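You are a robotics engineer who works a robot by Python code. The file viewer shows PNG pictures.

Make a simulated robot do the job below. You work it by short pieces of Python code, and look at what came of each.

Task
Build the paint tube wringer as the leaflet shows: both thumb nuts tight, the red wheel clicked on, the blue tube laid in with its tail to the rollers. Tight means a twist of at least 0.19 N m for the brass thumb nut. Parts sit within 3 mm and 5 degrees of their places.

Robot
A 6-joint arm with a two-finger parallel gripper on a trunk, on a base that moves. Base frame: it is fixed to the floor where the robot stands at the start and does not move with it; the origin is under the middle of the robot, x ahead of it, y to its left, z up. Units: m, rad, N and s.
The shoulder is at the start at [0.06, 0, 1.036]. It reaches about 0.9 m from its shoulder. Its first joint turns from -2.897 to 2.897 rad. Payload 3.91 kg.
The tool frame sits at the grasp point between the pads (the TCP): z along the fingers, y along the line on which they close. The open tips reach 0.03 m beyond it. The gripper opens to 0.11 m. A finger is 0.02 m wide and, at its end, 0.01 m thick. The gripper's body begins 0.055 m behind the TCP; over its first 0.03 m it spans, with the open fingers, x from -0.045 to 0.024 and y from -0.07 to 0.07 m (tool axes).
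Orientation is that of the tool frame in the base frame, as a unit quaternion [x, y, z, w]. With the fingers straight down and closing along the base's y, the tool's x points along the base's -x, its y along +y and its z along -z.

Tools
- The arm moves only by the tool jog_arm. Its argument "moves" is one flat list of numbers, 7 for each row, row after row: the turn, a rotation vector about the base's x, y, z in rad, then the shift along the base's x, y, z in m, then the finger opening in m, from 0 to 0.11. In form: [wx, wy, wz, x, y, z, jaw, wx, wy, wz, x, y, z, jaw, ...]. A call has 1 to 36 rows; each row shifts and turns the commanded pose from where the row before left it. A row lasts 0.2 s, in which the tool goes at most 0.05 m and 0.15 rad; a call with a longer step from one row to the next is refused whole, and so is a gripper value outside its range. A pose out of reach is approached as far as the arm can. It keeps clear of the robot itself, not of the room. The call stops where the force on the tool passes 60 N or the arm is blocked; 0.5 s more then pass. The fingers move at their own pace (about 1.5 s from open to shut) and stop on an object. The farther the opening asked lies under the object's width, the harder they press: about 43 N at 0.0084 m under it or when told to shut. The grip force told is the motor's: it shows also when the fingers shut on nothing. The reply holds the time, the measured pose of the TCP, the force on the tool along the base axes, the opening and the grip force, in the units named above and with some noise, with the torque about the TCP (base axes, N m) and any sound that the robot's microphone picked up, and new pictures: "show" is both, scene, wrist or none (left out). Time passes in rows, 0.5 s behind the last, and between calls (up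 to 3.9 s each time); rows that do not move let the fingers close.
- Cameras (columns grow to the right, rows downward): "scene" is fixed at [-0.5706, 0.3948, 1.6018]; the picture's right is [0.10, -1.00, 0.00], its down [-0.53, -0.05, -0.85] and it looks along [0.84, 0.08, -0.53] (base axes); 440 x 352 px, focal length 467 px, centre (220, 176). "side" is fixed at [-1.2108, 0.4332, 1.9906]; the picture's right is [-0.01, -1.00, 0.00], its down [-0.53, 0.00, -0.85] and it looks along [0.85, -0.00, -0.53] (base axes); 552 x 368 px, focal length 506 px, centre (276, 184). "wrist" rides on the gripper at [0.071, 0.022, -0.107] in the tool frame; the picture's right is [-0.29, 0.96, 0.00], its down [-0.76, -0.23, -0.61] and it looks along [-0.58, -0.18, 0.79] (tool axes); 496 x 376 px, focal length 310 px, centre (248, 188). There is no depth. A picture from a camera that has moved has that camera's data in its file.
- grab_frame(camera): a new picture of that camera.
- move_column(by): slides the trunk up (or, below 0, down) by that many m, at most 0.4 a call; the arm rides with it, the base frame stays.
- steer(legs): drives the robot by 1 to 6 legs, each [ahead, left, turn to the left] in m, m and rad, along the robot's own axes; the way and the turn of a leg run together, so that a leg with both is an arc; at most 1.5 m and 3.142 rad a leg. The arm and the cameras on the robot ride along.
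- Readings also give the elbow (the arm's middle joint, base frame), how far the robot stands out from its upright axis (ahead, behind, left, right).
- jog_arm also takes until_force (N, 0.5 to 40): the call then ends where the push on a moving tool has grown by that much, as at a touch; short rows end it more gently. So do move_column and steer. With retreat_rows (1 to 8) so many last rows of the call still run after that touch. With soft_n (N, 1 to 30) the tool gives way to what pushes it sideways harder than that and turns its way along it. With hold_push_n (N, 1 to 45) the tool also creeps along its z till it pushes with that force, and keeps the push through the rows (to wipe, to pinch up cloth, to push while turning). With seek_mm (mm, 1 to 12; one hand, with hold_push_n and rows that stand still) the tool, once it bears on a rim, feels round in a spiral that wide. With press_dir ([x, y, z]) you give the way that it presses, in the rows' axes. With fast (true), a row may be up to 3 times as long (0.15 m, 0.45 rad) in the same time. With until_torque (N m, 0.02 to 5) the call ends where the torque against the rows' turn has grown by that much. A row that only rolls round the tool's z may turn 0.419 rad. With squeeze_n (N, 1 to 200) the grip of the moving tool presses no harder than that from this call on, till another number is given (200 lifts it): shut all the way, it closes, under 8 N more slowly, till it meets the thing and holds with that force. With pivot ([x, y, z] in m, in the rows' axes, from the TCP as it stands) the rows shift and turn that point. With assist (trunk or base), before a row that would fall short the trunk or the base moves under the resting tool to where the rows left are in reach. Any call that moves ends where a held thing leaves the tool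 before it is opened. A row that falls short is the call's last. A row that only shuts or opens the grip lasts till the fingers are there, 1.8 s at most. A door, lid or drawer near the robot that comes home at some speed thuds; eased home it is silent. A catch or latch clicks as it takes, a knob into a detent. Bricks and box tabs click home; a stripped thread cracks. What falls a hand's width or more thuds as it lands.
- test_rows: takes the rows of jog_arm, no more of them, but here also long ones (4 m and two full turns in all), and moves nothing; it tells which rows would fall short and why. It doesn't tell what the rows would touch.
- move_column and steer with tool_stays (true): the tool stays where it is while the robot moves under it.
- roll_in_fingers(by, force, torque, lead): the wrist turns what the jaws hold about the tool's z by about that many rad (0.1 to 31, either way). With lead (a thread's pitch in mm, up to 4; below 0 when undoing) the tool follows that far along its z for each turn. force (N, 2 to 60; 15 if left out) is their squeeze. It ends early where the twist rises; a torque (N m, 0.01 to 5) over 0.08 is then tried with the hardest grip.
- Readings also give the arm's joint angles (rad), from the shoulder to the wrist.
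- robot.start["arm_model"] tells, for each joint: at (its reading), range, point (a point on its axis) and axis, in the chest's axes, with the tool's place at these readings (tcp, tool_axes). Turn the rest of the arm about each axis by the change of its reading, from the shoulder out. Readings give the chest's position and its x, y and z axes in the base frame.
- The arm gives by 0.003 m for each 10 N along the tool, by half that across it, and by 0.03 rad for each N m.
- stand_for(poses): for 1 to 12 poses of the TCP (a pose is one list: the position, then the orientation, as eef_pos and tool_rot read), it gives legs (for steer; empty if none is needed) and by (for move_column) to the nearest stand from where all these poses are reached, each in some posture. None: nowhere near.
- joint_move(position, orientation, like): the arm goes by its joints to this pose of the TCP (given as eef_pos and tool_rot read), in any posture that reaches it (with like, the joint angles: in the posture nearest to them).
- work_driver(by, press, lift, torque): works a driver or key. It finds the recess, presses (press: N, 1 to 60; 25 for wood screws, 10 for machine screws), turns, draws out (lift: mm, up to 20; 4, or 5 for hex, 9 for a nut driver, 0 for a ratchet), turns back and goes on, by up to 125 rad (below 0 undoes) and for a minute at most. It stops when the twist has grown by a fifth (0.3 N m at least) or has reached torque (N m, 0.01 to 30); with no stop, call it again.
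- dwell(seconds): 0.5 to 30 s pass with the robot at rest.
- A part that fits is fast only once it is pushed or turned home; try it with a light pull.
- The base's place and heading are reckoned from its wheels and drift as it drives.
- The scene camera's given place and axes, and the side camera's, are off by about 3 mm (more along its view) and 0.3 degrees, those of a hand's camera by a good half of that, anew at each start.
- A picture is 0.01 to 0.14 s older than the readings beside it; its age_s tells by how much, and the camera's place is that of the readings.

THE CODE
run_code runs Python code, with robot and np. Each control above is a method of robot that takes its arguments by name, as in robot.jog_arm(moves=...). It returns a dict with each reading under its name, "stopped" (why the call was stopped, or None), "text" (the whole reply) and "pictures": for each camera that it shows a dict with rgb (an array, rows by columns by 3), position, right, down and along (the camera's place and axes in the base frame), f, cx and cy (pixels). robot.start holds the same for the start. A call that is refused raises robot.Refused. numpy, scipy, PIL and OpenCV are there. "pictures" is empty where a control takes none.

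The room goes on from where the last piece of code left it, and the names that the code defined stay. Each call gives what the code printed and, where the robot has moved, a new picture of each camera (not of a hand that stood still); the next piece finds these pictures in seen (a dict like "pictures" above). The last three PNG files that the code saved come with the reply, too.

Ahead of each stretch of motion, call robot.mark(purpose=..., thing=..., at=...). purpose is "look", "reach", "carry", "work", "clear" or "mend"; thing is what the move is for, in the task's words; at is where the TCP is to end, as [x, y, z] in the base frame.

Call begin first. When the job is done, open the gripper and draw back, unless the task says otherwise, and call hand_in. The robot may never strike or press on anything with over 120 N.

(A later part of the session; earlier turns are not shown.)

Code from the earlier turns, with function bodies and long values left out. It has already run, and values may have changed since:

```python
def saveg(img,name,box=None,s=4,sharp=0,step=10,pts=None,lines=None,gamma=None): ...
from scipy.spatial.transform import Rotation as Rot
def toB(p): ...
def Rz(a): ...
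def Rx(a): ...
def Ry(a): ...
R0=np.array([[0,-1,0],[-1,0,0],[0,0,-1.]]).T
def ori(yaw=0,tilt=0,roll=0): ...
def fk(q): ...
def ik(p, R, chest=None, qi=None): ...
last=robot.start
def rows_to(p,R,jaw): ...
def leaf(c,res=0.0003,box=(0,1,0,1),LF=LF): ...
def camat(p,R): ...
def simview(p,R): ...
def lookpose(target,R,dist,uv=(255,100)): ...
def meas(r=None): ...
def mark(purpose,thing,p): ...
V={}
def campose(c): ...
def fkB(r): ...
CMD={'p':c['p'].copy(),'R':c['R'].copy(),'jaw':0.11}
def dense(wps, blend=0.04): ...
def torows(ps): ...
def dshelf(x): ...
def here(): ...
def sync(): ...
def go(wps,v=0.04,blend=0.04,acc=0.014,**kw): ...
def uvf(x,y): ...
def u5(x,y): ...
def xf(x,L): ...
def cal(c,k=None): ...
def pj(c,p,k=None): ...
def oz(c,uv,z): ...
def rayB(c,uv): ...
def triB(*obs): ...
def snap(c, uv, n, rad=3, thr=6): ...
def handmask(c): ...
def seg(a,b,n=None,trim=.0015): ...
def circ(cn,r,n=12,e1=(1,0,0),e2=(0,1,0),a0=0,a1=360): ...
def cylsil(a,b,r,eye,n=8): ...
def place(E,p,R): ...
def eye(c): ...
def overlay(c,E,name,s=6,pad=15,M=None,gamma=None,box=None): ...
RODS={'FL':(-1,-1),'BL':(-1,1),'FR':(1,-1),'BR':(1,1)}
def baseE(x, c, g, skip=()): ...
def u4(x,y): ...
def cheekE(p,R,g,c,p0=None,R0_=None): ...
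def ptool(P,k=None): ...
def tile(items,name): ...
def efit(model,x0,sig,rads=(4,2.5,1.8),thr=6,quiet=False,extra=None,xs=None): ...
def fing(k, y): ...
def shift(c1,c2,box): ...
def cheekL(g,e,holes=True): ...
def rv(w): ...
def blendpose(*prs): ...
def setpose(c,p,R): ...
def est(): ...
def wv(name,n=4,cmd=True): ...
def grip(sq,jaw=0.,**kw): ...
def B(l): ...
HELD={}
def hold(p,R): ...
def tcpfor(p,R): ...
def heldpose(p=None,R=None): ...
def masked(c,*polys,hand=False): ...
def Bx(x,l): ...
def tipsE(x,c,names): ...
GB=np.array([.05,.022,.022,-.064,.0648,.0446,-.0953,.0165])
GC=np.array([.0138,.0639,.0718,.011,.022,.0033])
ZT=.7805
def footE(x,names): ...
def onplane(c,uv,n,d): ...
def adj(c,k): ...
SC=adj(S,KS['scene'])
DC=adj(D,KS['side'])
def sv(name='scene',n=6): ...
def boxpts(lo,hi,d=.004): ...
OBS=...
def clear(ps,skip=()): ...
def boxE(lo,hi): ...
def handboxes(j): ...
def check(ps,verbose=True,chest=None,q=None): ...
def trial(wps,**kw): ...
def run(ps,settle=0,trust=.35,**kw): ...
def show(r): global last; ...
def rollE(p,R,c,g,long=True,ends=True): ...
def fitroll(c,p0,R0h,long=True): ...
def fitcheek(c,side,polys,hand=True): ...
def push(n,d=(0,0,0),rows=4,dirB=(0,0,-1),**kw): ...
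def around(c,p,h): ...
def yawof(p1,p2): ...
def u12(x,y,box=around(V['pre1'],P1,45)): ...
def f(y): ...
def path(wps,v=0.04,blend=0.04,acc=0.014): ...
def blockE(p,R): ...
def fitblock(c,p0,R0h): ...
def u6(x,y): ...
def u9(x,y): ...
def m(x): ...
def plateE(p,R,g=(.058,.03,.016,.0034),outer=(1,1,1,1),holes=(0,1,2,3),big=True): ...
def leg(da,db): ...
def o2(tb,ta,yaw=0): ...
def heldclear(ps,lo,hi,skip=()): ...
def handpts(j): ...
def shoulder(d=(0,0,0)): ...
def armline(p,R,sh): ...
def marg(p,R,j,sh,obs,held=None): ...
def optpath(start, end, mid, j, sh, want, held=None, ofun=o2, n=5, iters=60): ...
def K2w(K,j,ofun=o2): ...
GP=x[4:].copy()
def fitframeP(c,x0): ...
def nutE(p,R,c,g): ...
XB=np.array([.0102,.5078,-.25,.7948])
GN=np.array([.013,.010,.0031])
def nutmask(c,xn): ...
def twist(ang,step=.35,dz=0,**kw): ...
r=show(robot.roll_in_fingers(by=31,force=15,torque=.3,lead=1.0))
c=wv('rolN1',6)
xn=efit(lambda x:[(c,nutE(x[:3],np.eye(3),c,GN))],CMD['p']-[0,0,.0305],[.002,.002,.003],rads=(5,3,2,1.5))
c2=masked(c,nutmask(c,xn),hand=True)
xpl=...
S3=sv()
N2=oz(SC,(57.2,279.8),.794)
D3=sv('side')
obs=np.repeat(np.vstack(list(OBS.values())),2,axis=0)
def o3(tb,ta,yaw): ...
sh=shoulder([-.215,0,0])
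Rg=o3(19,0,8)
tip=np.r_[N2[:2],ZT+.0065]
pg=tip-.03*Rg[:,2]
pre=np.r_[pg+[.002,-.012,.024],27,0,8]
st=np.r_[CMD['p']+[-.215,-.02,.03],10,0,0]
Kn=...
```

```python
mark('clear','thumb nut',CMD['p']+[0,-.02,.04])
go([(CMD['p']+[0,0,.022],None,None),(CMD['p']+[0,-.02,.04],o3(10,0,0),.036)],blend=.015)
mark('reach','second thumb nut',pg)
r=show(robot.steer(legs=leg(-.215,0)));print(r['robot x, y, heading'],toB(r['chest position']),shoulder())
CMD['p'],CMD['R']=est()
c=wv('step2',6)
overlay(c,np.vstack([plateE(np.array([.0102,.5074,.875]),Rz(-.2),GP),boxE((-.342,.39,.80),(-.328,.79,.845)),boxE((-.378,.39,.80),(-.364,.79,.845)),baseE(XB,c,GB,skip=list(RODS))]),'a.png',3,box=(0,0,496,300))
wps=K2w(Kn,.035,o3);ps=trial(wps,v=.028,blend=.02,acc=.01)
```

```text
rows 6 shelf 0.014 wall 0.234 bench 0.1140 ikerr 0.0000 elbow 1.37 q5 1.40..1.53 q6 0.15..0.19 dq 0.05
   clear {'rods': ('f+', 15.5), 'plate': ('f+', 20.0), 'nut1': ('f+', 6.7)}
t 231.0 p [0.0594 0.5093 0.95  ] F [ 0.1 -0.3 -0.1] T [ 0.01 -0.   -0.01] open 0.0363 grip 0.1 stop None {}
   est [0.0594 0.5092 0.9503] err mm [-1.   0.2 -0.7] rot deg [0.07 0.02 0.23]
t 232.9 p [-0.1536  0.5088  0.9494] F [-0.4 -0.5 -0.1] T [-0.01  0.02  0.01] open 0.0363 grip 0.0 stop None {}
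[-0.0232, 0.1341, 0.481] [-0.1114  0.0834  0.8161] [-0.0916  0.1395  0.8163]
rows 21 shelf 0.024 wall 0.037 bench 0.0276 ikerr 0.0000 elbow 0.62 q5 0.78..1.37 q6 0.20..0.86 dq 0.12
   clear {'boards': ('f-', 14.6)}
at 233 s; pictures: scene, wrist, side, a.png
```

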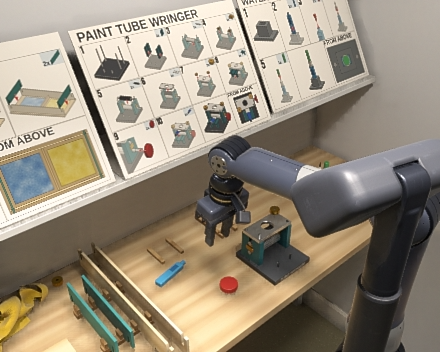

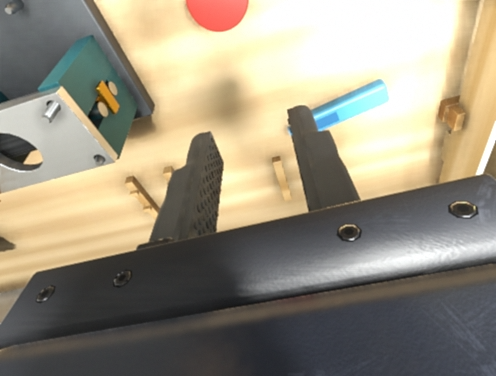

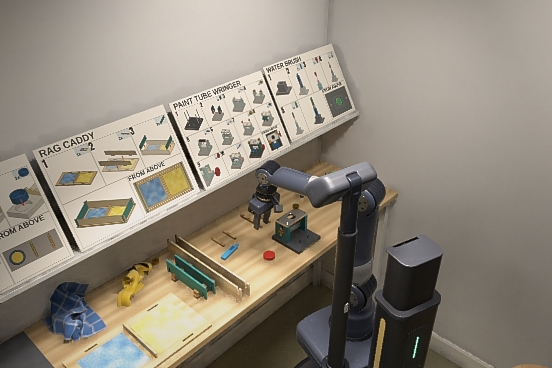

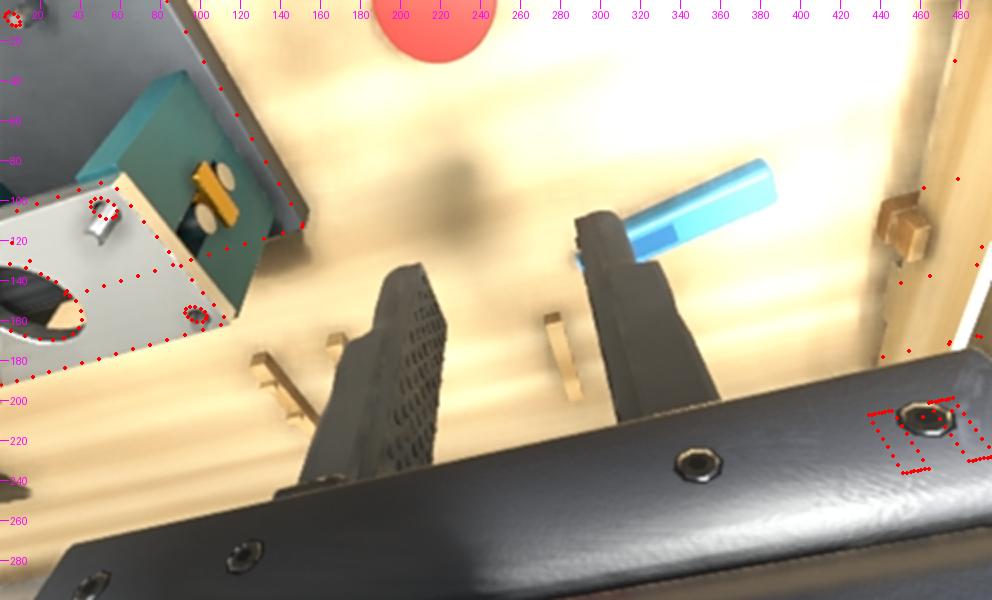

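```python
for z in(.83,.84,.85): print(z,oz(c,(487,152),z)[0],oz(SC,(140,291),z)[0])
zs=np.arange(.8,.88,.001);zb=zs[np.argmin([abs(oz(c,(487,152),z)[0]-oz(SC,(140,291),z)[0]) for z in zs])];print('board top',zb)
assert zb<.848
go(wps,v=.028,blend=.02,acc=.01,settle=3,trust=.2)
c=wv('preN2',6,cmd=False);n0=np.r_[N2[:2],.7842]
overlay(c,nutE(n0,np.eye(3),c,GN),'a.png',6,pad=70,gamma=.7)
```

```text
0.83 -0.3453357633741866 -0.3312065678856718
0.84 -0.3372064919555343 -0.3358662906523947
0.85 -0.3290772205368821 -0.34052601341911765
board top 0.8410000000000001
rows 21 shelf 0.024 wall 0.037 bench 0.0276 ikerr 0.0000 elbow 0.62 q5 0.78..1.37 q6 0.20..0.86 dq 0.12
   clear {'boards': ('f-', 14.6)}
t 238.4 p [-0.4401  0.7472  0.8389] F [ 0.6 -0.1 -0.3] T [ 0.01 -0.01 -0.01] open 0.0363 grip 0.0 stop None {'mean force': [0.03, -0.15, 0.08]}
   est [-0.44    0.7477  0.8391] err mm [-0.8  0.5 -0.3] rot deg [ 0.16  0.28 -0.07]
at 238 s; pictures: scene, wrist, side, a.png
```

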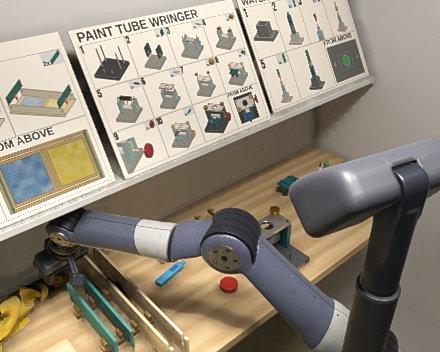

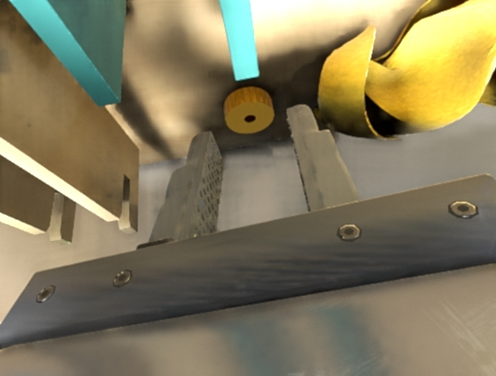

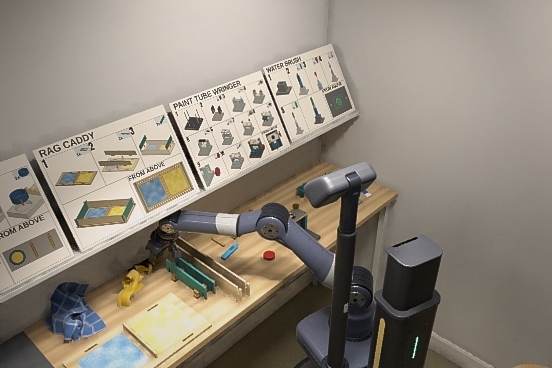

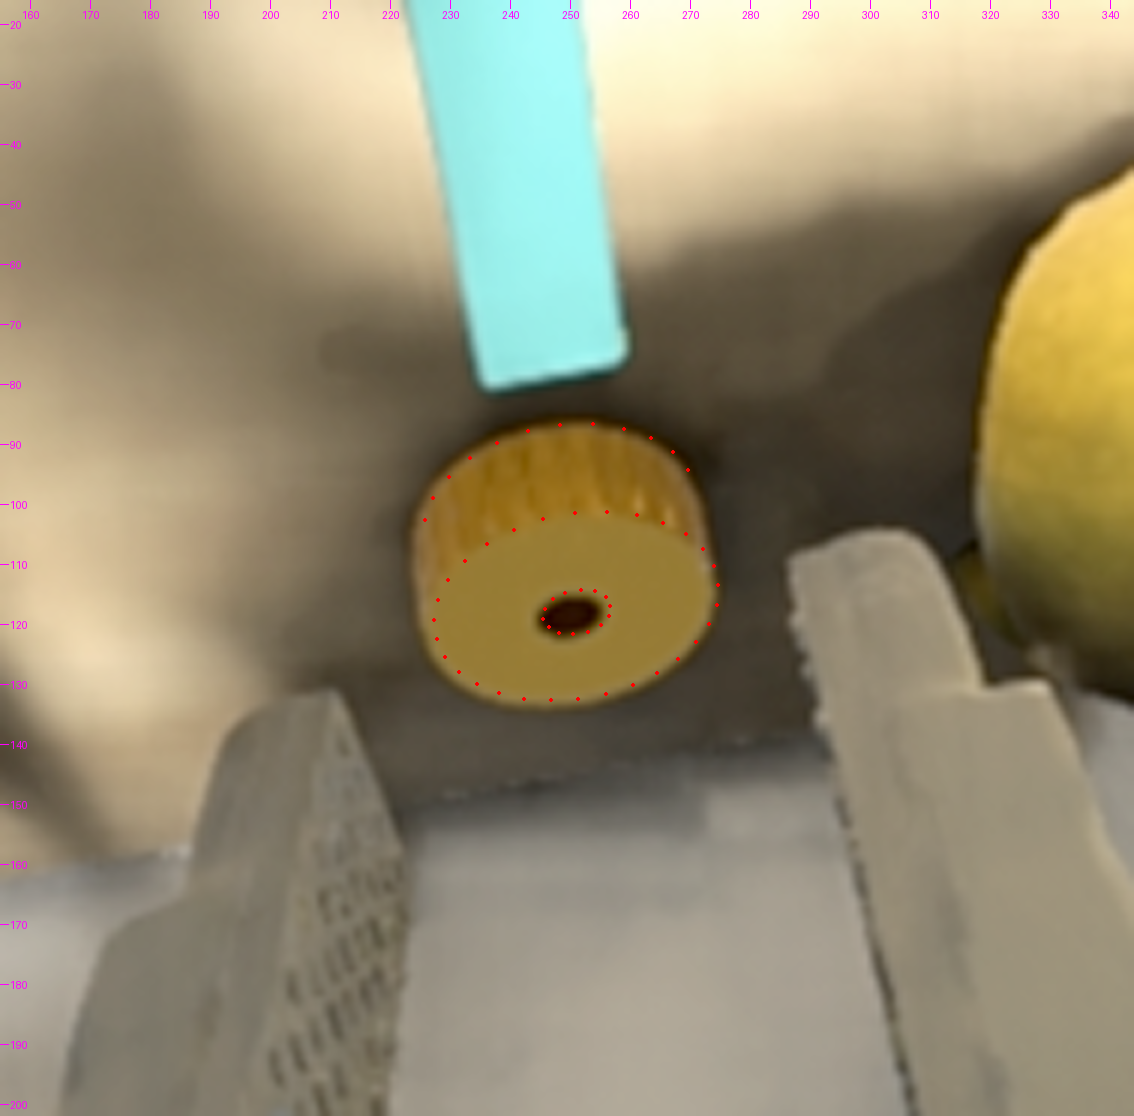

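```python
print('wall',oz(c,(180,157.5),ZT),oz(c,(230,148.5),ZT),oz(c,(280,140),ZT))
print('teal end',triB((c,(247.5,79)),(SC,(68,282.8))),[oz(c,(247.5,79),z) for z in(.835,.84,.845)])
x=efit(lambda x:[(c,nutE(x[:3],np.eye(3),c,x[3:]))],np.r_[n0,GN],[.003,.003,1e-6,.001,.002,.0005],rads=(4,3,2,1.5))
xx=efit(lambda x:[(c,nutE(x[:3],np.eye(3),c,GN))],n0,[.003,.005,.005],rads=(4,3,2,1.5))
print('rag',[oz(c,(318,100),z) for z in(.785,.80,.815)])
for n in('preN1','atN1','hovN1','rolN1'):
    cc=V[n];p0=np.r_[oz(cc,{'preN1':(250.2,120.6)}.get(n,(254,147)),.7942 if n in('preN1','atN1') else cc['p'][2]-.0203)]-[0,0,.01]
    print(n,efit(lambda x:[(cc,nutE(x[:3],np.eye(3),cc,x[3:]))],np.r_[p0,GN],[.003,.003,1e-6,.001,.002,.0005],rads=(5,3,2,1.5),quiet=True)[3:]*1000)
```

```text
wall [-0.3883  0.814   0.7805] [-0.4242  0.8144  0.7805] [-0.4595  0.8154  0.7805]
teal end (array([-0.4437,  0.6919,  0.8428]), [[-0.47, -1.62], [-0.08, -0.18]]) [array([-0.4438,  0.7003,  0.835 ]), array([-0.4438,  0.6953,  0.84  ]), array([-0.4437,  0.6904,  0.845 ])]
n 55 med res 0.06 
 x [-0.4419  0.7692  0.7842  0.0133  0.0101  0.0029] 
 sd [0.     0.0001 0.     0.0001 0.0001 0.0001]
n 54 med res 0.14 
 x [-0.442   0.767   0.7861] 
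 sd [0.     0.0003 0.0003]
rag [array([-0.4819,  0.7758,  0.785 ]), array([-0.477 ,  0.7576,  0.8   ]), array([-0.472 ,  0.7394,  0.815 ])]
preN1 [13.0643  9.8739  3.1048]
atN1 [13.0543 10.0051  3.0447]
hovN1 [12.8797 10.4164  3.2112]
rolN1 [13.0697  9.7261  2.1286]
at 238 s; pictures: none, as the robot has not moved
```

```python
N2=np.array([-.442,.7685,.7846]);Rg=o3(19,0,6);tip=np.r_[N2[0],N2[1]+.002,ZT+.0062];pg=tip-.03*Rg[:,2]
go([(pg,Rg,.033)],v=.015,acc=.007,settle=1,trust=.1)
grip(30)
c=wv('gripN2',4,cmd=False)
x=efit(lambda x:[(c,nutE(x[:3],np.eye(3),c,x[3:]))],np.r_[N2,GN],[.003,.003,1e-6,.001,.002,.0005],rads=(5,3,2,1.5));print('in tool',(x[:3]-c['p'])@c['R']*1000)
HELD['p']=(x[:3]-c['p'])@c['R'];HELD['R']=CMD['R'].T
tg=tcpfor(np.array([-.0402,.4860,.902]),np.eye(3))
wps=[(k[:3]+[0,0,.003],o3(*k[3:]),None) for k in Kn[::-1][:-1]]+[((-.15,.51,.945),o3(19,0,0),None),(tg[0]+[-.003,0,.016],tg[1],None),tg]
ps=trial(wps,v=.028,blend=.02,acc=.008);heldclear(ps,(-.013,-.013,-.004),(.013,.013,.01))
```

```text
rows 6 shelf 0.029 wall 0.018 bench 0.0029 ikerr 0.0000 elbow 0.36 q5 1.16..1.37 q6 0.45..0.48 dq 0.07
   clear {'boards': ('body', 13.6)}
t 239.9 p [-0.4411  0.7615  0.8165] F [-0.8  0.   0.6] T [-0.03  0.    0.05] open 0.0333 grip 0.1 stop None {}
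   est [-0.4411  0.7618  0.8161] err mm [-0.1  1.   1. ] rot deg [0.04 0.06 0.1 ]
t 241.1 p [-0.4409  0.762   0.8162] F [ 0.1 -0.1  0.9] T [0.   0.01 0.  ] open 0.0247 grip 28.3 stop None {'mean force': [-0.15, -0.15, -0.1]}
   est [-0.4409  0.762   0.8155] err mm [0.1 1.2 0.3] rot deg [-0.23 -0.05  0.16]
n 37 med res 0.09 
 x [-0.4418  0.7695  0.7846  0.0131  0.0102  0.003 ] 
 sd [0.0001 0.0001 0.     0.0001 0.0001 0.    ]
in tool [ 2.8836  0.0424 31.6678]
rows 28 shelf 0.021 wall 0.022 bench 0.0076 ikerr 0.0000 elbow 0.41 q5 0.78..1.33 q6 -0.35..0.84 dq 0.13
   clear {'rods': ('f+', 15.1), 'plate': ('f-', 26.8), 'boards': ('body', 17.3)}
   held clear {'cheeks': 31.5, 'rods': 8.5, 'black': 35.9, 'plate': 23.5, 'boards': 13.3, 'bench': 4.2, 'wall': 29.0}
at 241 s; pictures: scene, wrist, side
```

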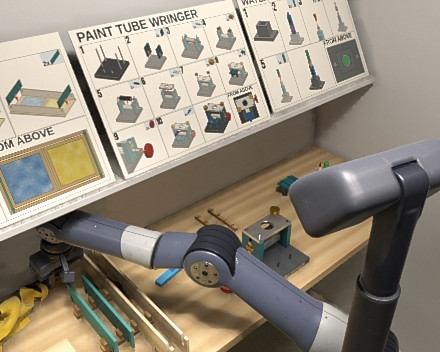

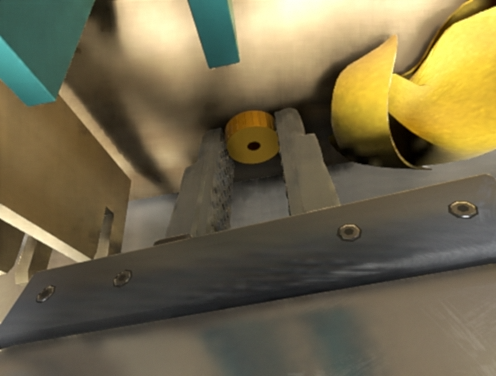

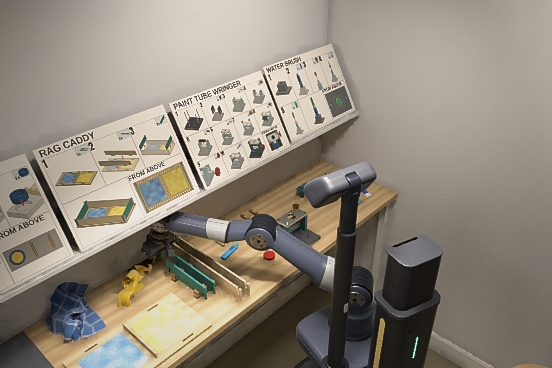

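```python
mark('carry','second thumb nut',tg[0]-[0,0,.017])
run(ps,settle=4,trust=.2)
c=wv('hovN2',6);p0,Rn=heldpose()
xn=efit(lambda x:[(c,nutE(x[:3],Rx(x[6])@Rn,c,x[3:6]))],np.r_[p0,.0131,.01,.003,0],[.001,.002,1e-6,.001,.001,.0005,2],rads=(4,3,2,1.5));print(p0)
c2=masked(c,nutmask(c,xn[:3]),hand=True)
xpl=efit(lambda x:[(c2,plateE(x[:3],Rz(x[3]),GP,holes=(),outer=(0,1,1,1)))],[.0101,.5076,.8747,-.2],[.002,.002,.001,.3],rads=(5,3,2,1.5))
overlay(c,np.vstack([plateE(xpl[:3],Rz(xpl[3]),GP),nutE(xn[:3],Rn,c,xn[3:6]),cheekE(B([-.05,0,0]),Rz(XB[2]),GC,c)]),'a.png',5,box=(40,0,320,230))
saveg(c['rgb'],'b.png',(215,70,290,175),11,step=5)
```

```text
t 248.2 p [-0.0393  0.4779  0.9325] F [ 1.   0.2 -1.7] T [ 0.01 -0.01  0.  ] open 0.0247 grip 28.6 stop None {'mean force': [0.06, -0.19, -0.51]}
   est [-0.0393  0.4781  0.9326] err mm [ 0.  -0.4 -0.2] rot deg [-0.22  0.15 -0.19]
n 39 med res 0.07 
 x [-0.0402  0.4857  0.9019  0.0127  0.0103  0.0031  0.3157] 
 sd [0.0001 0.0001 0.     0.0002 0.0002 0.0001 0.6986]
[-0.0402  0.4859  0.9019]
n 35 med res 0.28 
 x [ 0.01    0.5093  0.8751 -0.687 ] 
 sd [0.0001 0.0002 0.0002 0.2471]
at 248 s; pictures: scene, wrist, side, a.png, b.png
```

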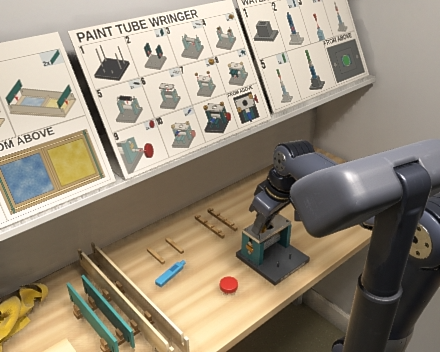

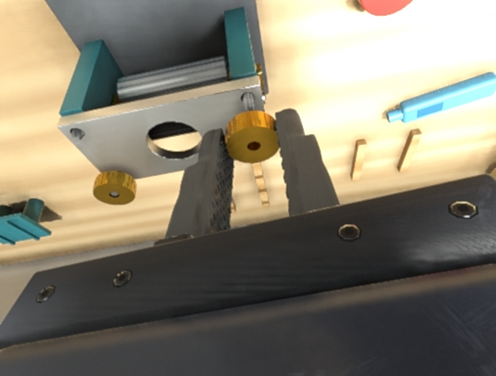

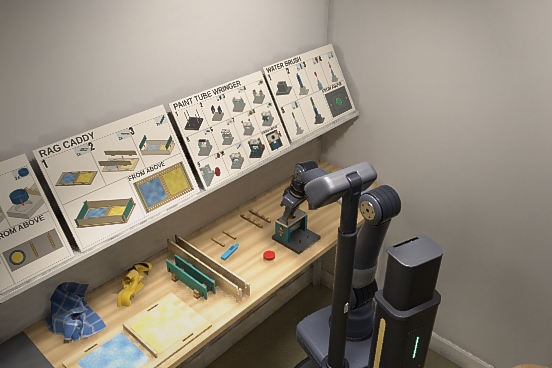

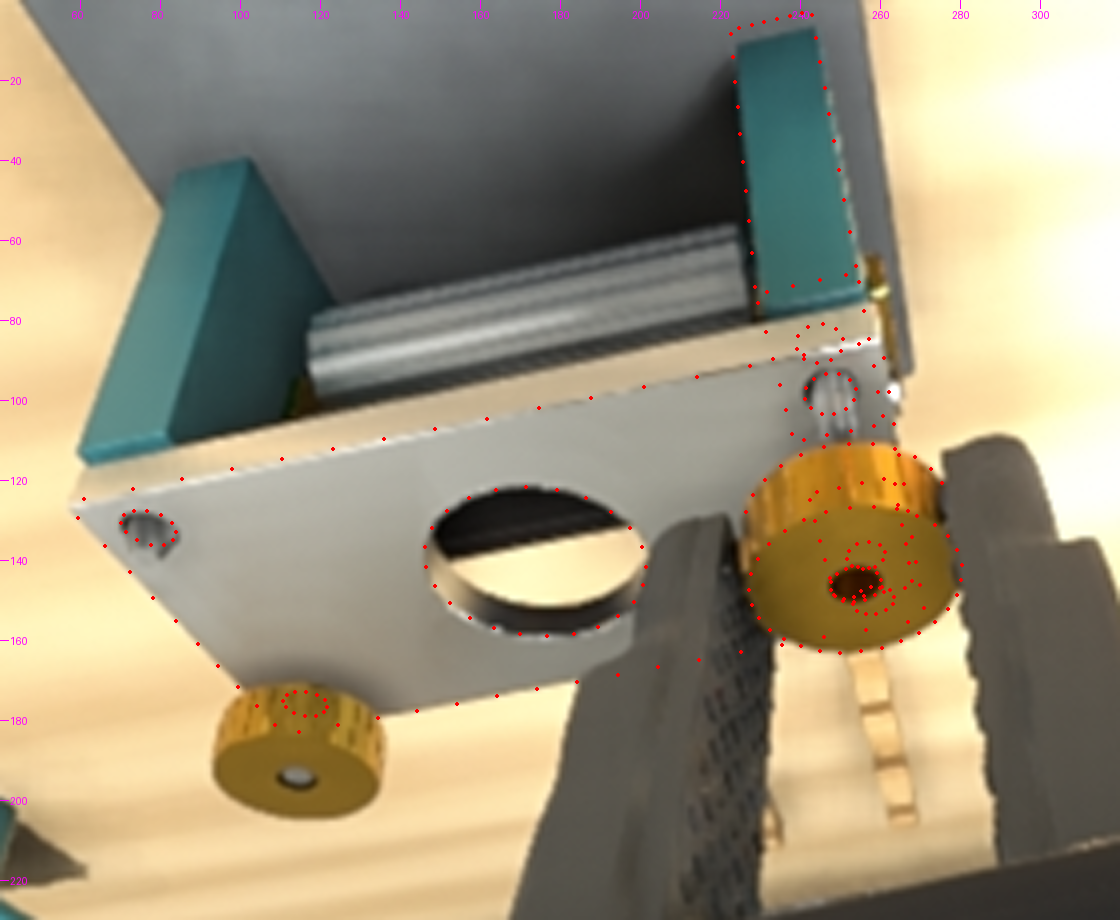

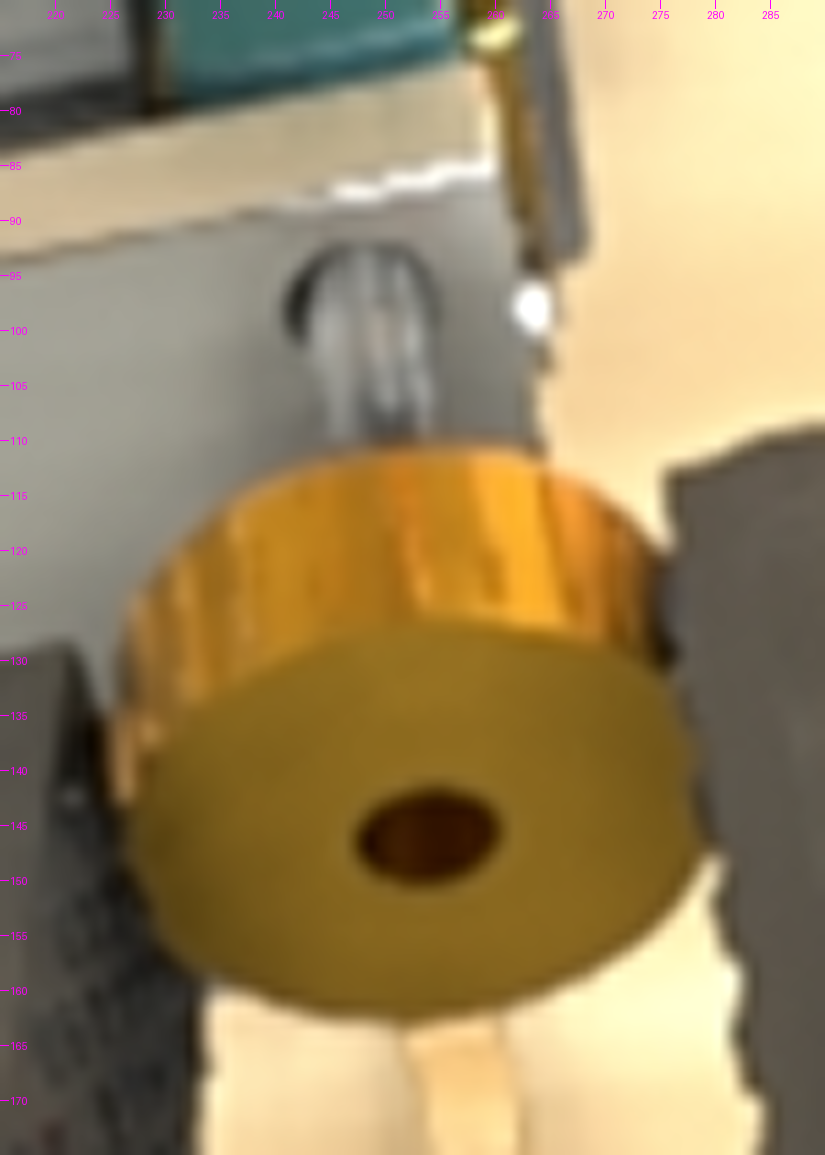

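```python
hold(xn[:3]+[0,.0007,-.0007],np.eye(3));Rt=CMD['R'].copy()
p=CMD['p']+[-.0003,.0015,0]
r=go([(p+[0,0,-.003],Rt,None),(p+[0,0,-.019],Rt,None)],v=.002,acc=.002,blend=.002,until_force=5)
print(heldpose()[0],last['joint angles'])
c=wv('onN2',6);p0,Rn=heldpose()
c2=masked(c,nutmask(c,p0),hand=True)
xpl=efit(lambda x:[(c2,plateE(x[:3],Rz(x[3]),GP,holes=(),outer=(0,1,1,1)))],xpl,[.002,.002,.001,.3],rads=(5,3,2,1.5))
saveg(c['rgb'],'b.png',(215,70,290,175),11,step=5)
```

```text
rows 10 shelf 0.103 wall 0.299 bench 0.1017 ikerr 0.0000 elbow 1.70 q5 1.13..1.19 q6 -0.34..-0.34 dq 0.01
   clear {'cheeks': ('f+', 16.2), 'rods': ('f+', 7.8), 'black': ('f-', 25.5), 'plate': ('f-', 7.8)}
t 250.9 p [-0.0408  0.4797  0.9154] F [-0.9  1.5  1.7] T [ 0.02  0.06 -0.02] open 0.0247 grip 28.7 stop stopped in row 10: the force on the tool changed by as much as was asked; the commanded pose now lies on the row's line, as far along as the tool got {}
   est [-0.0404  0.4794  0.9155] off line mm [-0.7 -0.5  0. ]
[-0.0405  0.4879  0.8839] [-0.124, -0.054, 0.0, 1.742, 0.115, 1.145, -0.344]
n 33 med res 0.14 
 x [ 0.0102  0.5093  0.8751 -0.0546] 
 sd [0.0001 0.0002 0.0001 0.146 ]
at 251 s; pictures: scene, wrist, side, b.png
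```

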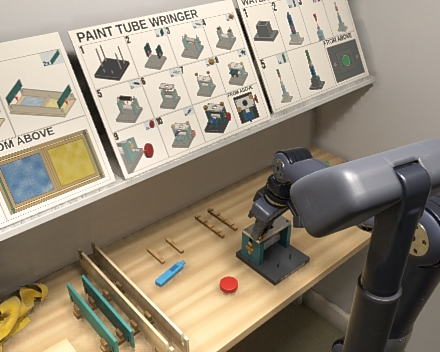

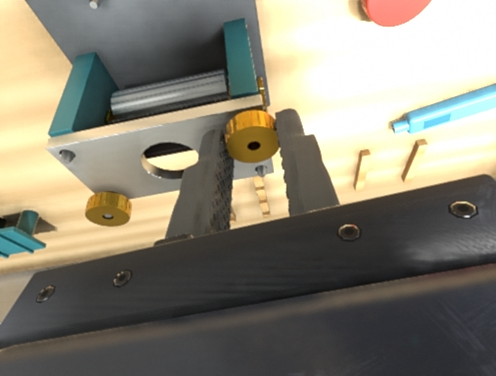

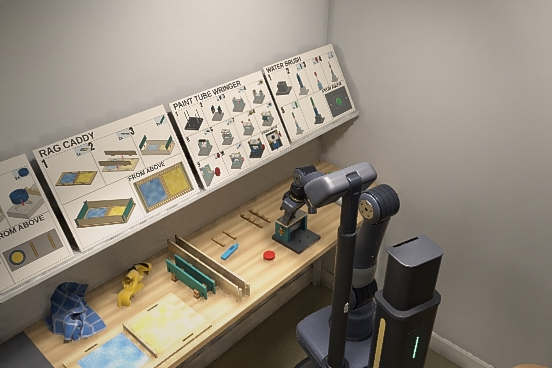

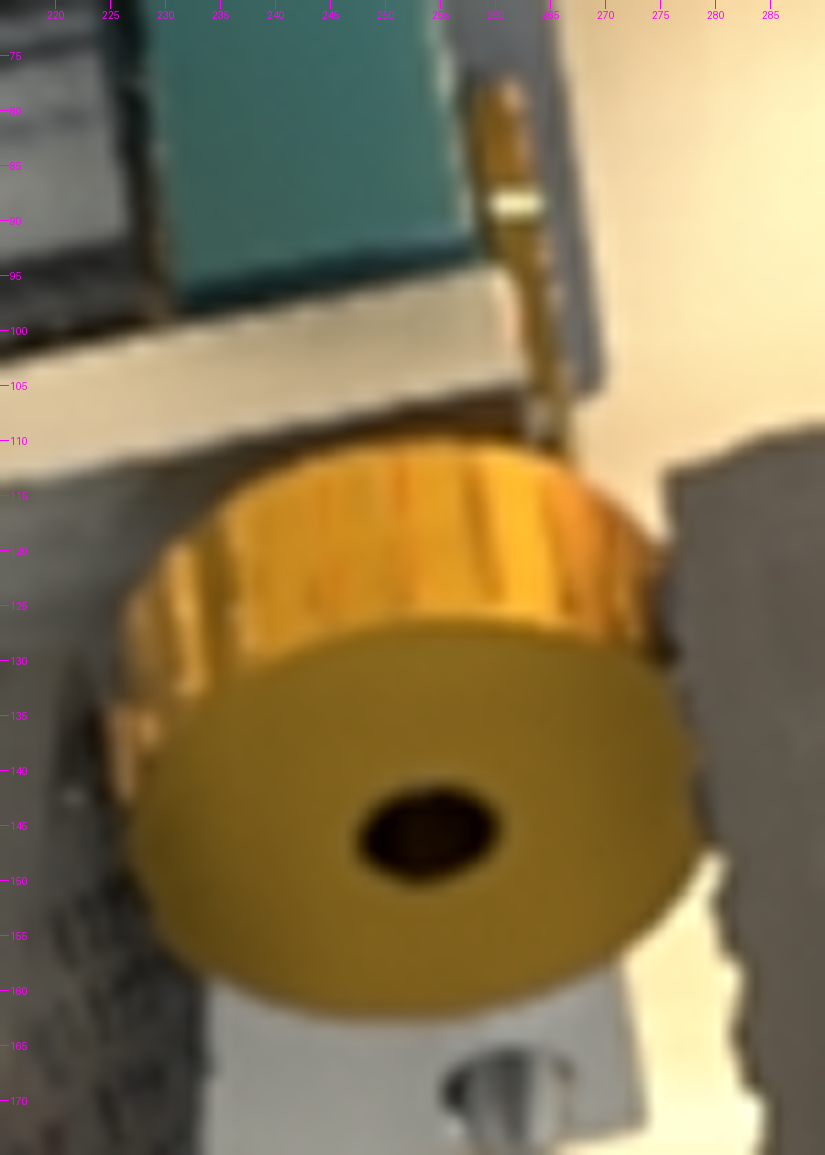

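```python
pn=np.array([-.0407,.4882,.9143])
mark('work','second thumb nut',pn-[0,0,.004])
run([(CMD['p'],CMD['R'],.036)])
go([(pn,ori(25,0),None)],v=.04,acc=.02)
twist(-2.0,step=.4,settle=1,trust=.1);print(last['joint angles'])
c=wv('upN2',6)
xn=efit(lambda x:[(c,nutE(x[:3],np.eye(3),c,GN))],CMD['p']-[0,0,.030],[.002,.002,.002],rads=(5,3,2,1.5));print('in tool',(xn-CMD['p'])@CMD['R']*1000,(xn-CMD['p'])*1000)
overlay(c,nutE(xn,np.eye(3),c,GN),'a.png',8)
```

```text
t 251.4 p [-0.0403  0.4795  0.916 ] F [ 0.   0.3 -0.8] T [0.   0.01 0.01] open 0.0359 grip 0.1 stop None {'mean force': [-0.31, 1.01, 0.06]}
   est [-0.0395  0.4794  0.9154] err mm [ 0.1 -0.5 -0.1] rot deg [ 0.3  -0.23 -0.1 ]
rows 8 shelf 0.058 wall 0.255 bench 0.1028 ikerr 0.0000 elbow 1.53 q5 1.18..1.47 q6 -0.58..-0.37 dq 0.08
   clear {'cheeks': ('f+', 18.5), 'rods': ('f+', 12.6), 'black': ('f-', 20.8), 'plate': ('f-', 9.4)}
t 253.5 p [-0.0396  0.488   0.9141] F [ 0.2  0.6 -0.1] T [-0.03  0.02 -0.03] open 0.0359 grip 0.1 stop None {}
   est [-0.0397  0.4875  0.9144] err mm [ 1.  -0.7  0.1] rot deg [ 0.13 -0.15  0.39]
t 254.9 p [-0.042   0.4891  0.9139] F [-0.1  0.4  0. ] T [-0.01 -0.02  0.01] open 0.0359 grip 0.0 stop None {}
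   est [-0.0417  0.4891  0.914 ] err mm [-1.   0.9 -0.3] rot deg [-0.09  0.08  0.27]
[-0.192, 0.141, 0.0, 1.527, 0.002, 1.475, -2.583]
n 49 med res 0.17 
 x [-0.0407  0.487   0.8854] 
 sd [0.0001 0.0001 0.0003]
in tool [-0.849   0.9244 28.8475] [  0.1353  -1.268  -28.8466]
at 255 s; pictures: scene, wrist, side, a.png
```

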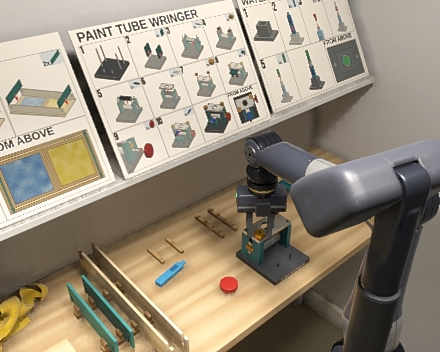

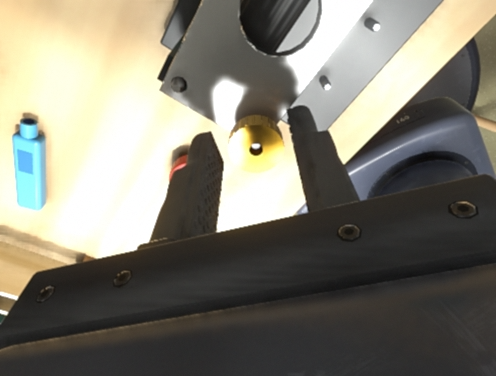

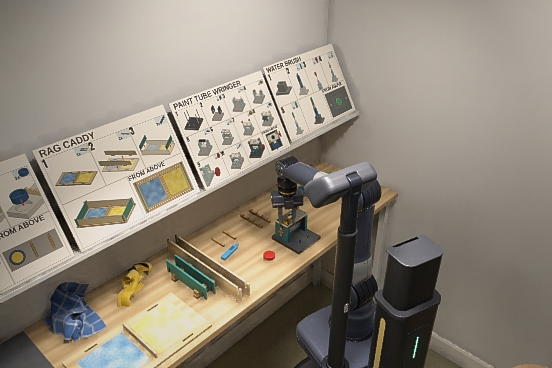

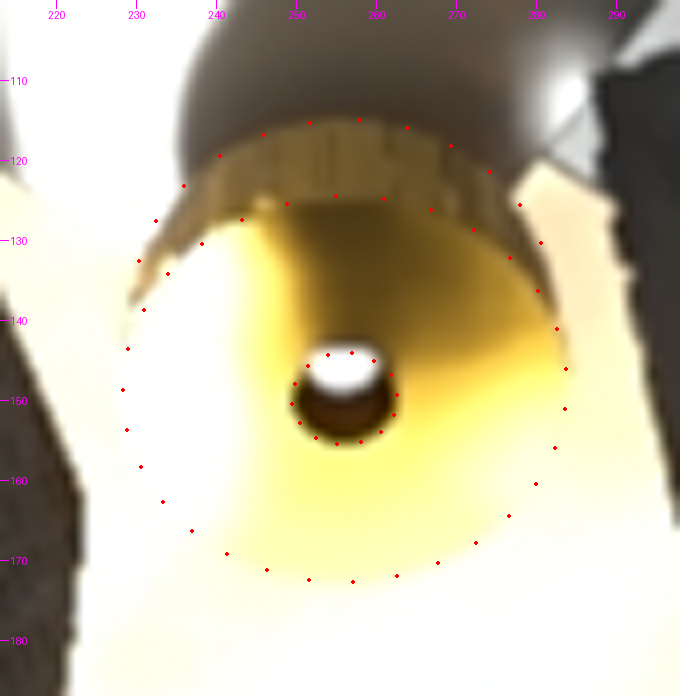

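```python
import inspect
mark('work','second thumb nut',(-0.041,0.4876,0.910))
CMD['p']=CMD['p']+np.array([-.0003,-.0007,0])*0
r=run([(CMD['p']+np.array([-.0003,-.0007,0]),CMD['R'],0.)],squeeze_n=15)
pN=CMD['p'].copy()
r=twist(5.2,hold_push_n=4,until_torque=.1)
print(CMD['p'],pN, r['joint angles'])
```

```text
t 256.2 p [-0.0412  0.4884  0.9137] F [ 1.1 -1.6  1.5] T [0.01 0.01 0.04] open 0.0253 grip 12.3 stop None {}
   est [-0.0408  0.4882  0.914 ] err mm [ 0.3  0.6 -0.3] rot deg [-0.12 -0.03 -0.01]
t 259.7 p [-0.0409  0.4871  0.9125] F [-0.8  0.7  3.8] T [-0.04 -0.03  0.01] open 0.0252 grip 11.9 stop None {}
   est [-0.0412  0.487   0.9125] err mm [-0.1 -0.6 -1.8] rot deg [ 0.3   0.15 -0.07]
[-0.0412  0.487   0.9125] [-0.0411  0.4876  0.9143] [-0.19, 0.134, 0.0, 1.538, 0.005, 1.466, 2.618]
at 260 s; pictures: scene, wrist, side
```

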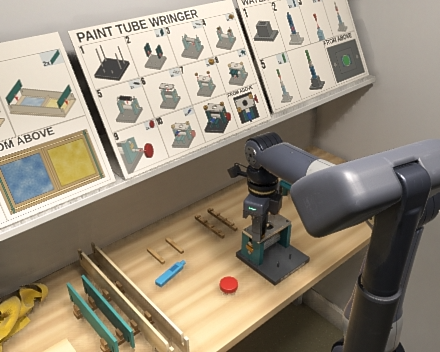

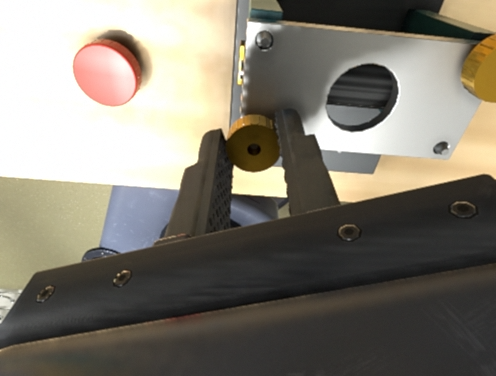

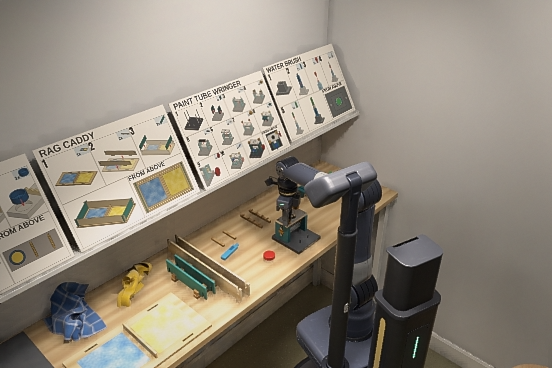

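```python
wv('n2a',4,cmd=False)
R_end=CMD['R'].copy()
# re-level: keep tool z vertical
def level(R):
    z=R[:,2];w=np.cross(z,[0,0,-1.]);return Rot.from_rotvec(w).as_matrix()@R
for k in range(3):
    p=np.array([-.0411,.4875,.9135-.00083*k])
    run([(p,level(CMD['R']),.036)])
    twist(-5.2,step=.4)
    grip(15)
    r=twist(5.2,dz=.00083,until_torque=.1)
    if r['stopped']:break
print(r['joint angles'])
```

```text
t 260.4 p [-0.0404  0.4876  0.9114] F [-0.2  0.1  0. ] T [-0.01 -0.04 -0.01] open 0.0362 grip 0.1 stop None {}
   est [-0.0407  0.4876  0.9112] err mm [ 0.4  0.1 -2.3] rot deg [-0.16 -0.22 -0.08]
t 263.4 p [-0.0401  0.4881  0.9121] F [ 0.1 -0.2 -0.1] T [ 0.04  0.04 -0.04] open 0.0362 grip 0.2 stop None {}
   est [-0.0401  0.488   0.9118] err mm [ 1.   0.5 -1.7] rot deg [-0.22  0.19  0.4 ]
t 264.8 p [-0.0403  0.4884  0.9122] F [ 1.4 -2.2 -0.3] T [ 0.02  0.03 -0.03] open 0.0236 grip 12.1 stop None {'mean force': [0.6, -0.63, 0.25]}
   est [-0.0401  0.4883  0.9119] err mm [ 1.   0.8 -1.6] rot deg [-0.47  0.09  0.25]
t 268.5 p [-0.0414  0.4887  0.911 ] F [-2.1  0.8  0.9] T [ 0.03 -0.04  0.02] open 0.0236 grip 12.3 stop None {}
   est [-0.0417  0.4883  0.9107] err mm [-0.6  0.8 -1.9] rot deg [-0.41  0.19 -0.03]
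t 269.0 p [-0.0391  0.4881  0.9107] F [ 0.4  0.8 -0.8] T [0.01 0.02 0.04] open 0.0356 grip 0.0 stop None {'mean force': [-0.88, -0.01, -0.04]}
   est [-0.0395  0.4882  0.9105] err mm [ 1.6  0.7 -2.2] rot deg [-0.35  0.08 -0.11]
t 272.0 p [-0.0395  0.4879  0.911 ] F [-1.1 -0.5  0. ] T [-0.01 -0.02  0.01] open 0.0356 grip 0.1 stop None {}
   est [-0.0398  0.4886  0.9109] err mm [ 1.3  1.1 -1.8] rot deg [-0.29 -0.01  0.4 ]
t 273.3 p [-0.0392  0.4878  0.911 ] F [ 1.7 -1.8  1.6] T [ 0.03  0.03 -0.01] open 0.025 grip 12.7 stop None {'mean force': [0.32, -0.47, 0.21]}
   est [-0.0393  0.4881  0.9108] err mm [ 1.8  0.6 -1.9] rot deg [-0.05  0.19  0.43]
t 276.7 p [-0.0404  0.4875  0.9103] F [-2.2  2.2  0.3] T [0.   0.13 0.02] open 0.025 grip 12.0 stop None {}
   est [-0.0407  0.4878  0.9098] err mm [ 0.4  0.3 -2. ] rot deg [-0.2   0.03  0.04]
t 277.6 p [-0.04    0.4884  0.9107] F [0.6 0.2 0.8] T [-0.01 -0.01  0.01] open 0.0362 grip 0.0 stop None {'mean force': [-0.65, 0.79, 0.28]}
   est [-0.04    0.4883  0.9103] err mm [ 1.1  0.8 -1.6] rot deg [-0.21  0.04  0.01]
t 280.8 p [-0.0409  0.4891  0.908 ] F [-1.   0.8  0.8] T [0.   0.   0.01] open 0.0362 grip 0.2 stop None {}
   est [-0.0408  0.4888  0.9082] err mm [ 0.3  1.3 -3.7] rot deg [-0.56  0.19  0.44]
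t 282.1 p [-0.0407  0.489   0.9081] F [ 1.2 -1.2 -0.1] T [ 0.01  0.05 -0.01] open 0.0246 grip 12.9 stop None {'mean force': [0.57, -0.55, 0.18]}
   est [-0.0407  0.4888  0.908 ] err mm [ 0.4  1.3 -3.8] rot deg [-0.52  0.37  0.34]
t 285.5 p [-0.0398  0.4865  0.9083] F [-0.2 -5.5  1. ] T [-0.02 -0.04  0.03] open 0.0236 grip 13.1 stop None {}
   est [-0.0404  0.4867  0.9082] err mm [ 0.7 -0.8 -2.8] rot deg [-0.65 -0.15  0.36]
[-0.194, 0.145, 0.0, 1.541, -0.003, 1.464, 2.615]
at 286 s; pictures: scene, wrist, side
```

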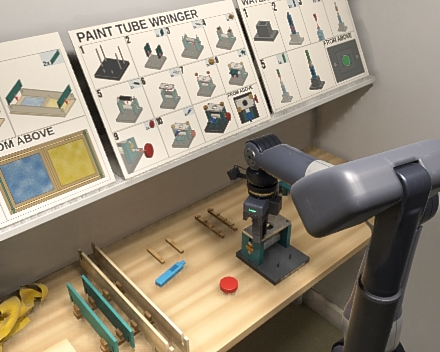

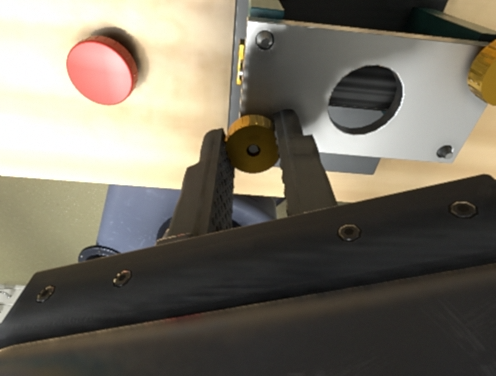

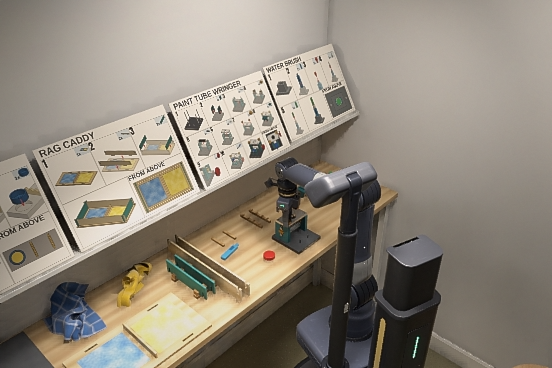

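```python
wv('n2b',4,cmd=False)
p=np.array([-.0413,.4875,.9122])
run([(p,level(CMD['R']),.036)])
twist(-5.2,step=.4)
grip(15)
r=twist(5.2,dz=.00083,until_torque=.1)
print(r['joint angles'],CMD['p'])
```

```text
t 286.3 p [-0.041   0.4881  0.9076] F [ 0.5 -0.4 -0.5] T [-0.01  0.03  0.01] open 0.0359 grip 0.0 stop None {}
   est [-0.0412  0.4879  0.9083] err mm [ 0.1  0.4 -3.9] rot deg [ 0.03 -0.11  0.31]
t 289.4 p [-0.0404  0.4881  0.9073] F [0.  0.3 0.8] T [-0.02  0.01  0.03] open 0.0359 grip 0.1 stop None {}
   est [-0.0404  0.4883  0.9079] err mm [ 0.9  0.8 -4.3] rot deg [-0.26  0.11  0.64]
t 290.7 p [-0.0405  0.4877  0.9091] F [ 1.3 -2.   0.8] T [ 0.03  0.04 -0.03] open 0.025 grip 12.0 stop None {'mean force': [0.8, -0.59, 0.55]}
   est [-0.0403  0.4881  0.9089] err mm [ 1.   0.6 -3.3] rot deg [-0.33  0.15  0.41]
t 294.2 p [-0.0417  0.4883  0.908 ] F [-1.4  1.3  0.7] T [ 0.1  -0.05 -0.07] open 0.0256 grip 12.6 stop stopped in row 15: the torque grew by the amount asked; the commanded pose is now the measured one {}
   est [-0.042   0.4881  0.9078] err mm [-0.7  0.6 -3.6] rot deg [-0.48 -0.21 26.9 ]
[-0.199, 0.145, 0.0, 1.543, -0.005, 1.461, 2.157] [-0.042   0.4881  0.9078]
at 294 s; pictures: scene, wrist, side
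```

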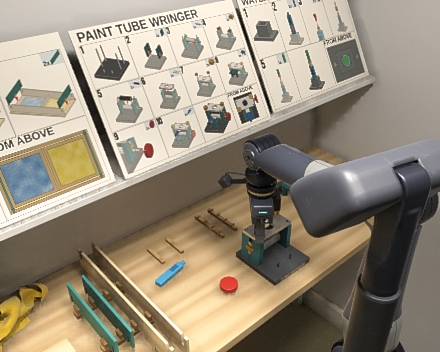

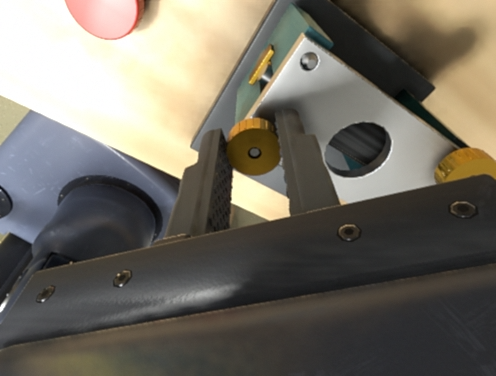

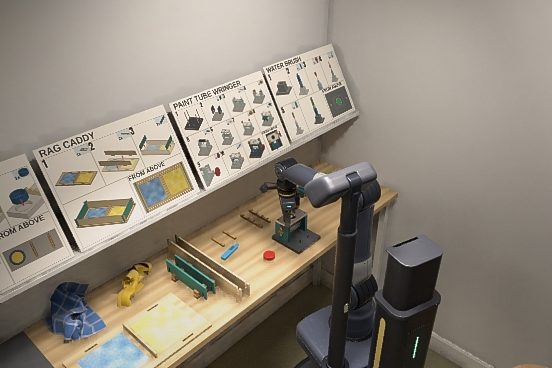

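```python
r=show(robot.roll_in_fingers(by=4.0,force=15,torque=.3,lead=1.0));print(r['text'][:900])
CMD['p'],CMD['R']=est();CMD['jaw']=r['opening']
```

```text
t 311.4 p [-0.0407  0.4881  0.9079] F [-0.  -0.1  0.3] T [ 0.01  0.01 -0.03] open 0.0401 grip 0.0 stop None {'mean force': [-0.41, 0.3, 0.53], 'fingers rolled': 3.997, 'strokes': 3}
clock: 311.4
eef_pos: [0.3038, 0.3842, 0.9079]
tool_rot: [-0.394, 0.919, -0.005, -0.004]
force: [-0.1, -0.1, 0.3]
mean force: [-0.1, 0.5, 0.53]
torque: [0.01, 0.0, -0.03]
opening: 0.0401
grip_force: 0.0
joint angles: [-0.194, 0.147, 0.0, 1.539, -0.003, 1.466, -0.134]
elbow: [0.0466, 0.177, 1.1831]
trunk travel left (down, up): [-0.257, 0.333]
robot x, y, heading: [-0.0231, 0.1341, 0.481]
stands out: [0.454, 0.296, 0.296, 0.296]
chest position: [-0.0242, 0.1359, 0.8173]
chest axes: [[0.8854, 0.4648, -0.0003], [-0.4648, 0.8854, -0.0006], [0.0, 0.0006, 1.0]]
fingers rolled: 3.997
strokes: 3
at 311 s; pictures: scene, wrist, side
```

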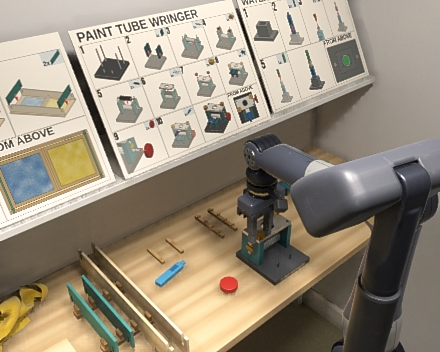

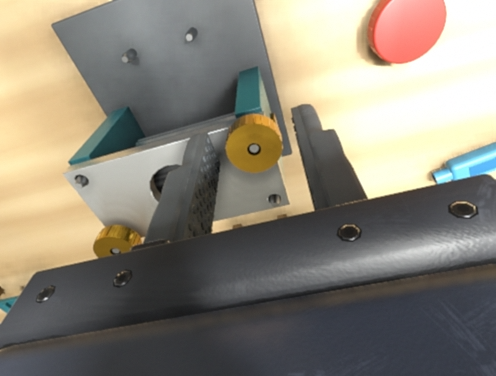

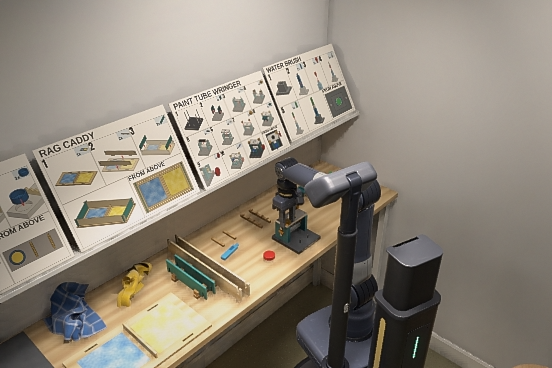

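```python
c=wv('n2c',6,cmd=False)
print(GN,GP,GB,XB)
```

```text
[0.013  0.01   0.0031] [0.058  0.0291 0.0167 0.0035] [ 0.05    0.022   0.022  -0.064   0.0648  0.0446 -0.0953  0.0165] [ 0.0102  0.5078 -0.25    0.7948]
at 311 s; pictures: none, as the robot has not moved
```

```python
c=V['n2c'];cm=masked(c,[(140,245),(185,145),(205,128),(222,150),(218,240)],[(290,100),(315,100),(370,205),(315,212)])
x=efit(lambda x:[(cm,nutE(x[:3],np.eye(3),c,GN))],[-.0407,.487,.881],[.003]*3)
xp=efit(lambda x:[(cm,plateE(x[:3],Rz(x[3]),GP))],[.0101,.5093,.875,-.25],[.003]*3+[1])
print(x-xp[:3])
overlay(c,np.vstack([nutE(x[:3],np.eye(3),c,GN),plateE(xp[:3],Rz(xp[3]),GP)]),'a.png',5)
print([k for k in V])
```

```text
n 56 med res 0.21 
 x [-0.0409  0.4872  0.8813] 
 sd [0.0001 0.0001 0.0003]
n 76 med res 0.23 
 x [ 0.01    0.509   0.8754 -0.1438] 
 sd [0.0001 0.0001 0.0001 0.0641]
[-0.0508 -0.0217  0.0059]
['v1', 'leaf', 'base1', 'preA', 'atA', 'atA0', 'atA1', 'hovA', 'hovA2', 'hovA3', 'seatA', 'preB', 'hovB', 'seatB', 'preS', 'gripS', 'hovS', 'hovS2', 'hovS3', 'hovS4', 'hovS5', 'seatS', 'pre1', 'hov1', 'rel1', 'pre2', 'at2', 'grip2', 'hov2', 'in2', 'rel2', 'preK', 'hovK', 'seatK', 'step1', 'preP', 'gripP', 'hovP', 'hovP2', 'hovP3', 'relP', 'preN1', 'atN1', 'hovN1', 'onN1', 'rolN1', 'step2', 'preN2', 'gripN2', 'hovN2', 'onN2', 'upN2', 'n2a', 'n2b', 'n2c']
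at 311 s; pictures: a.png
```

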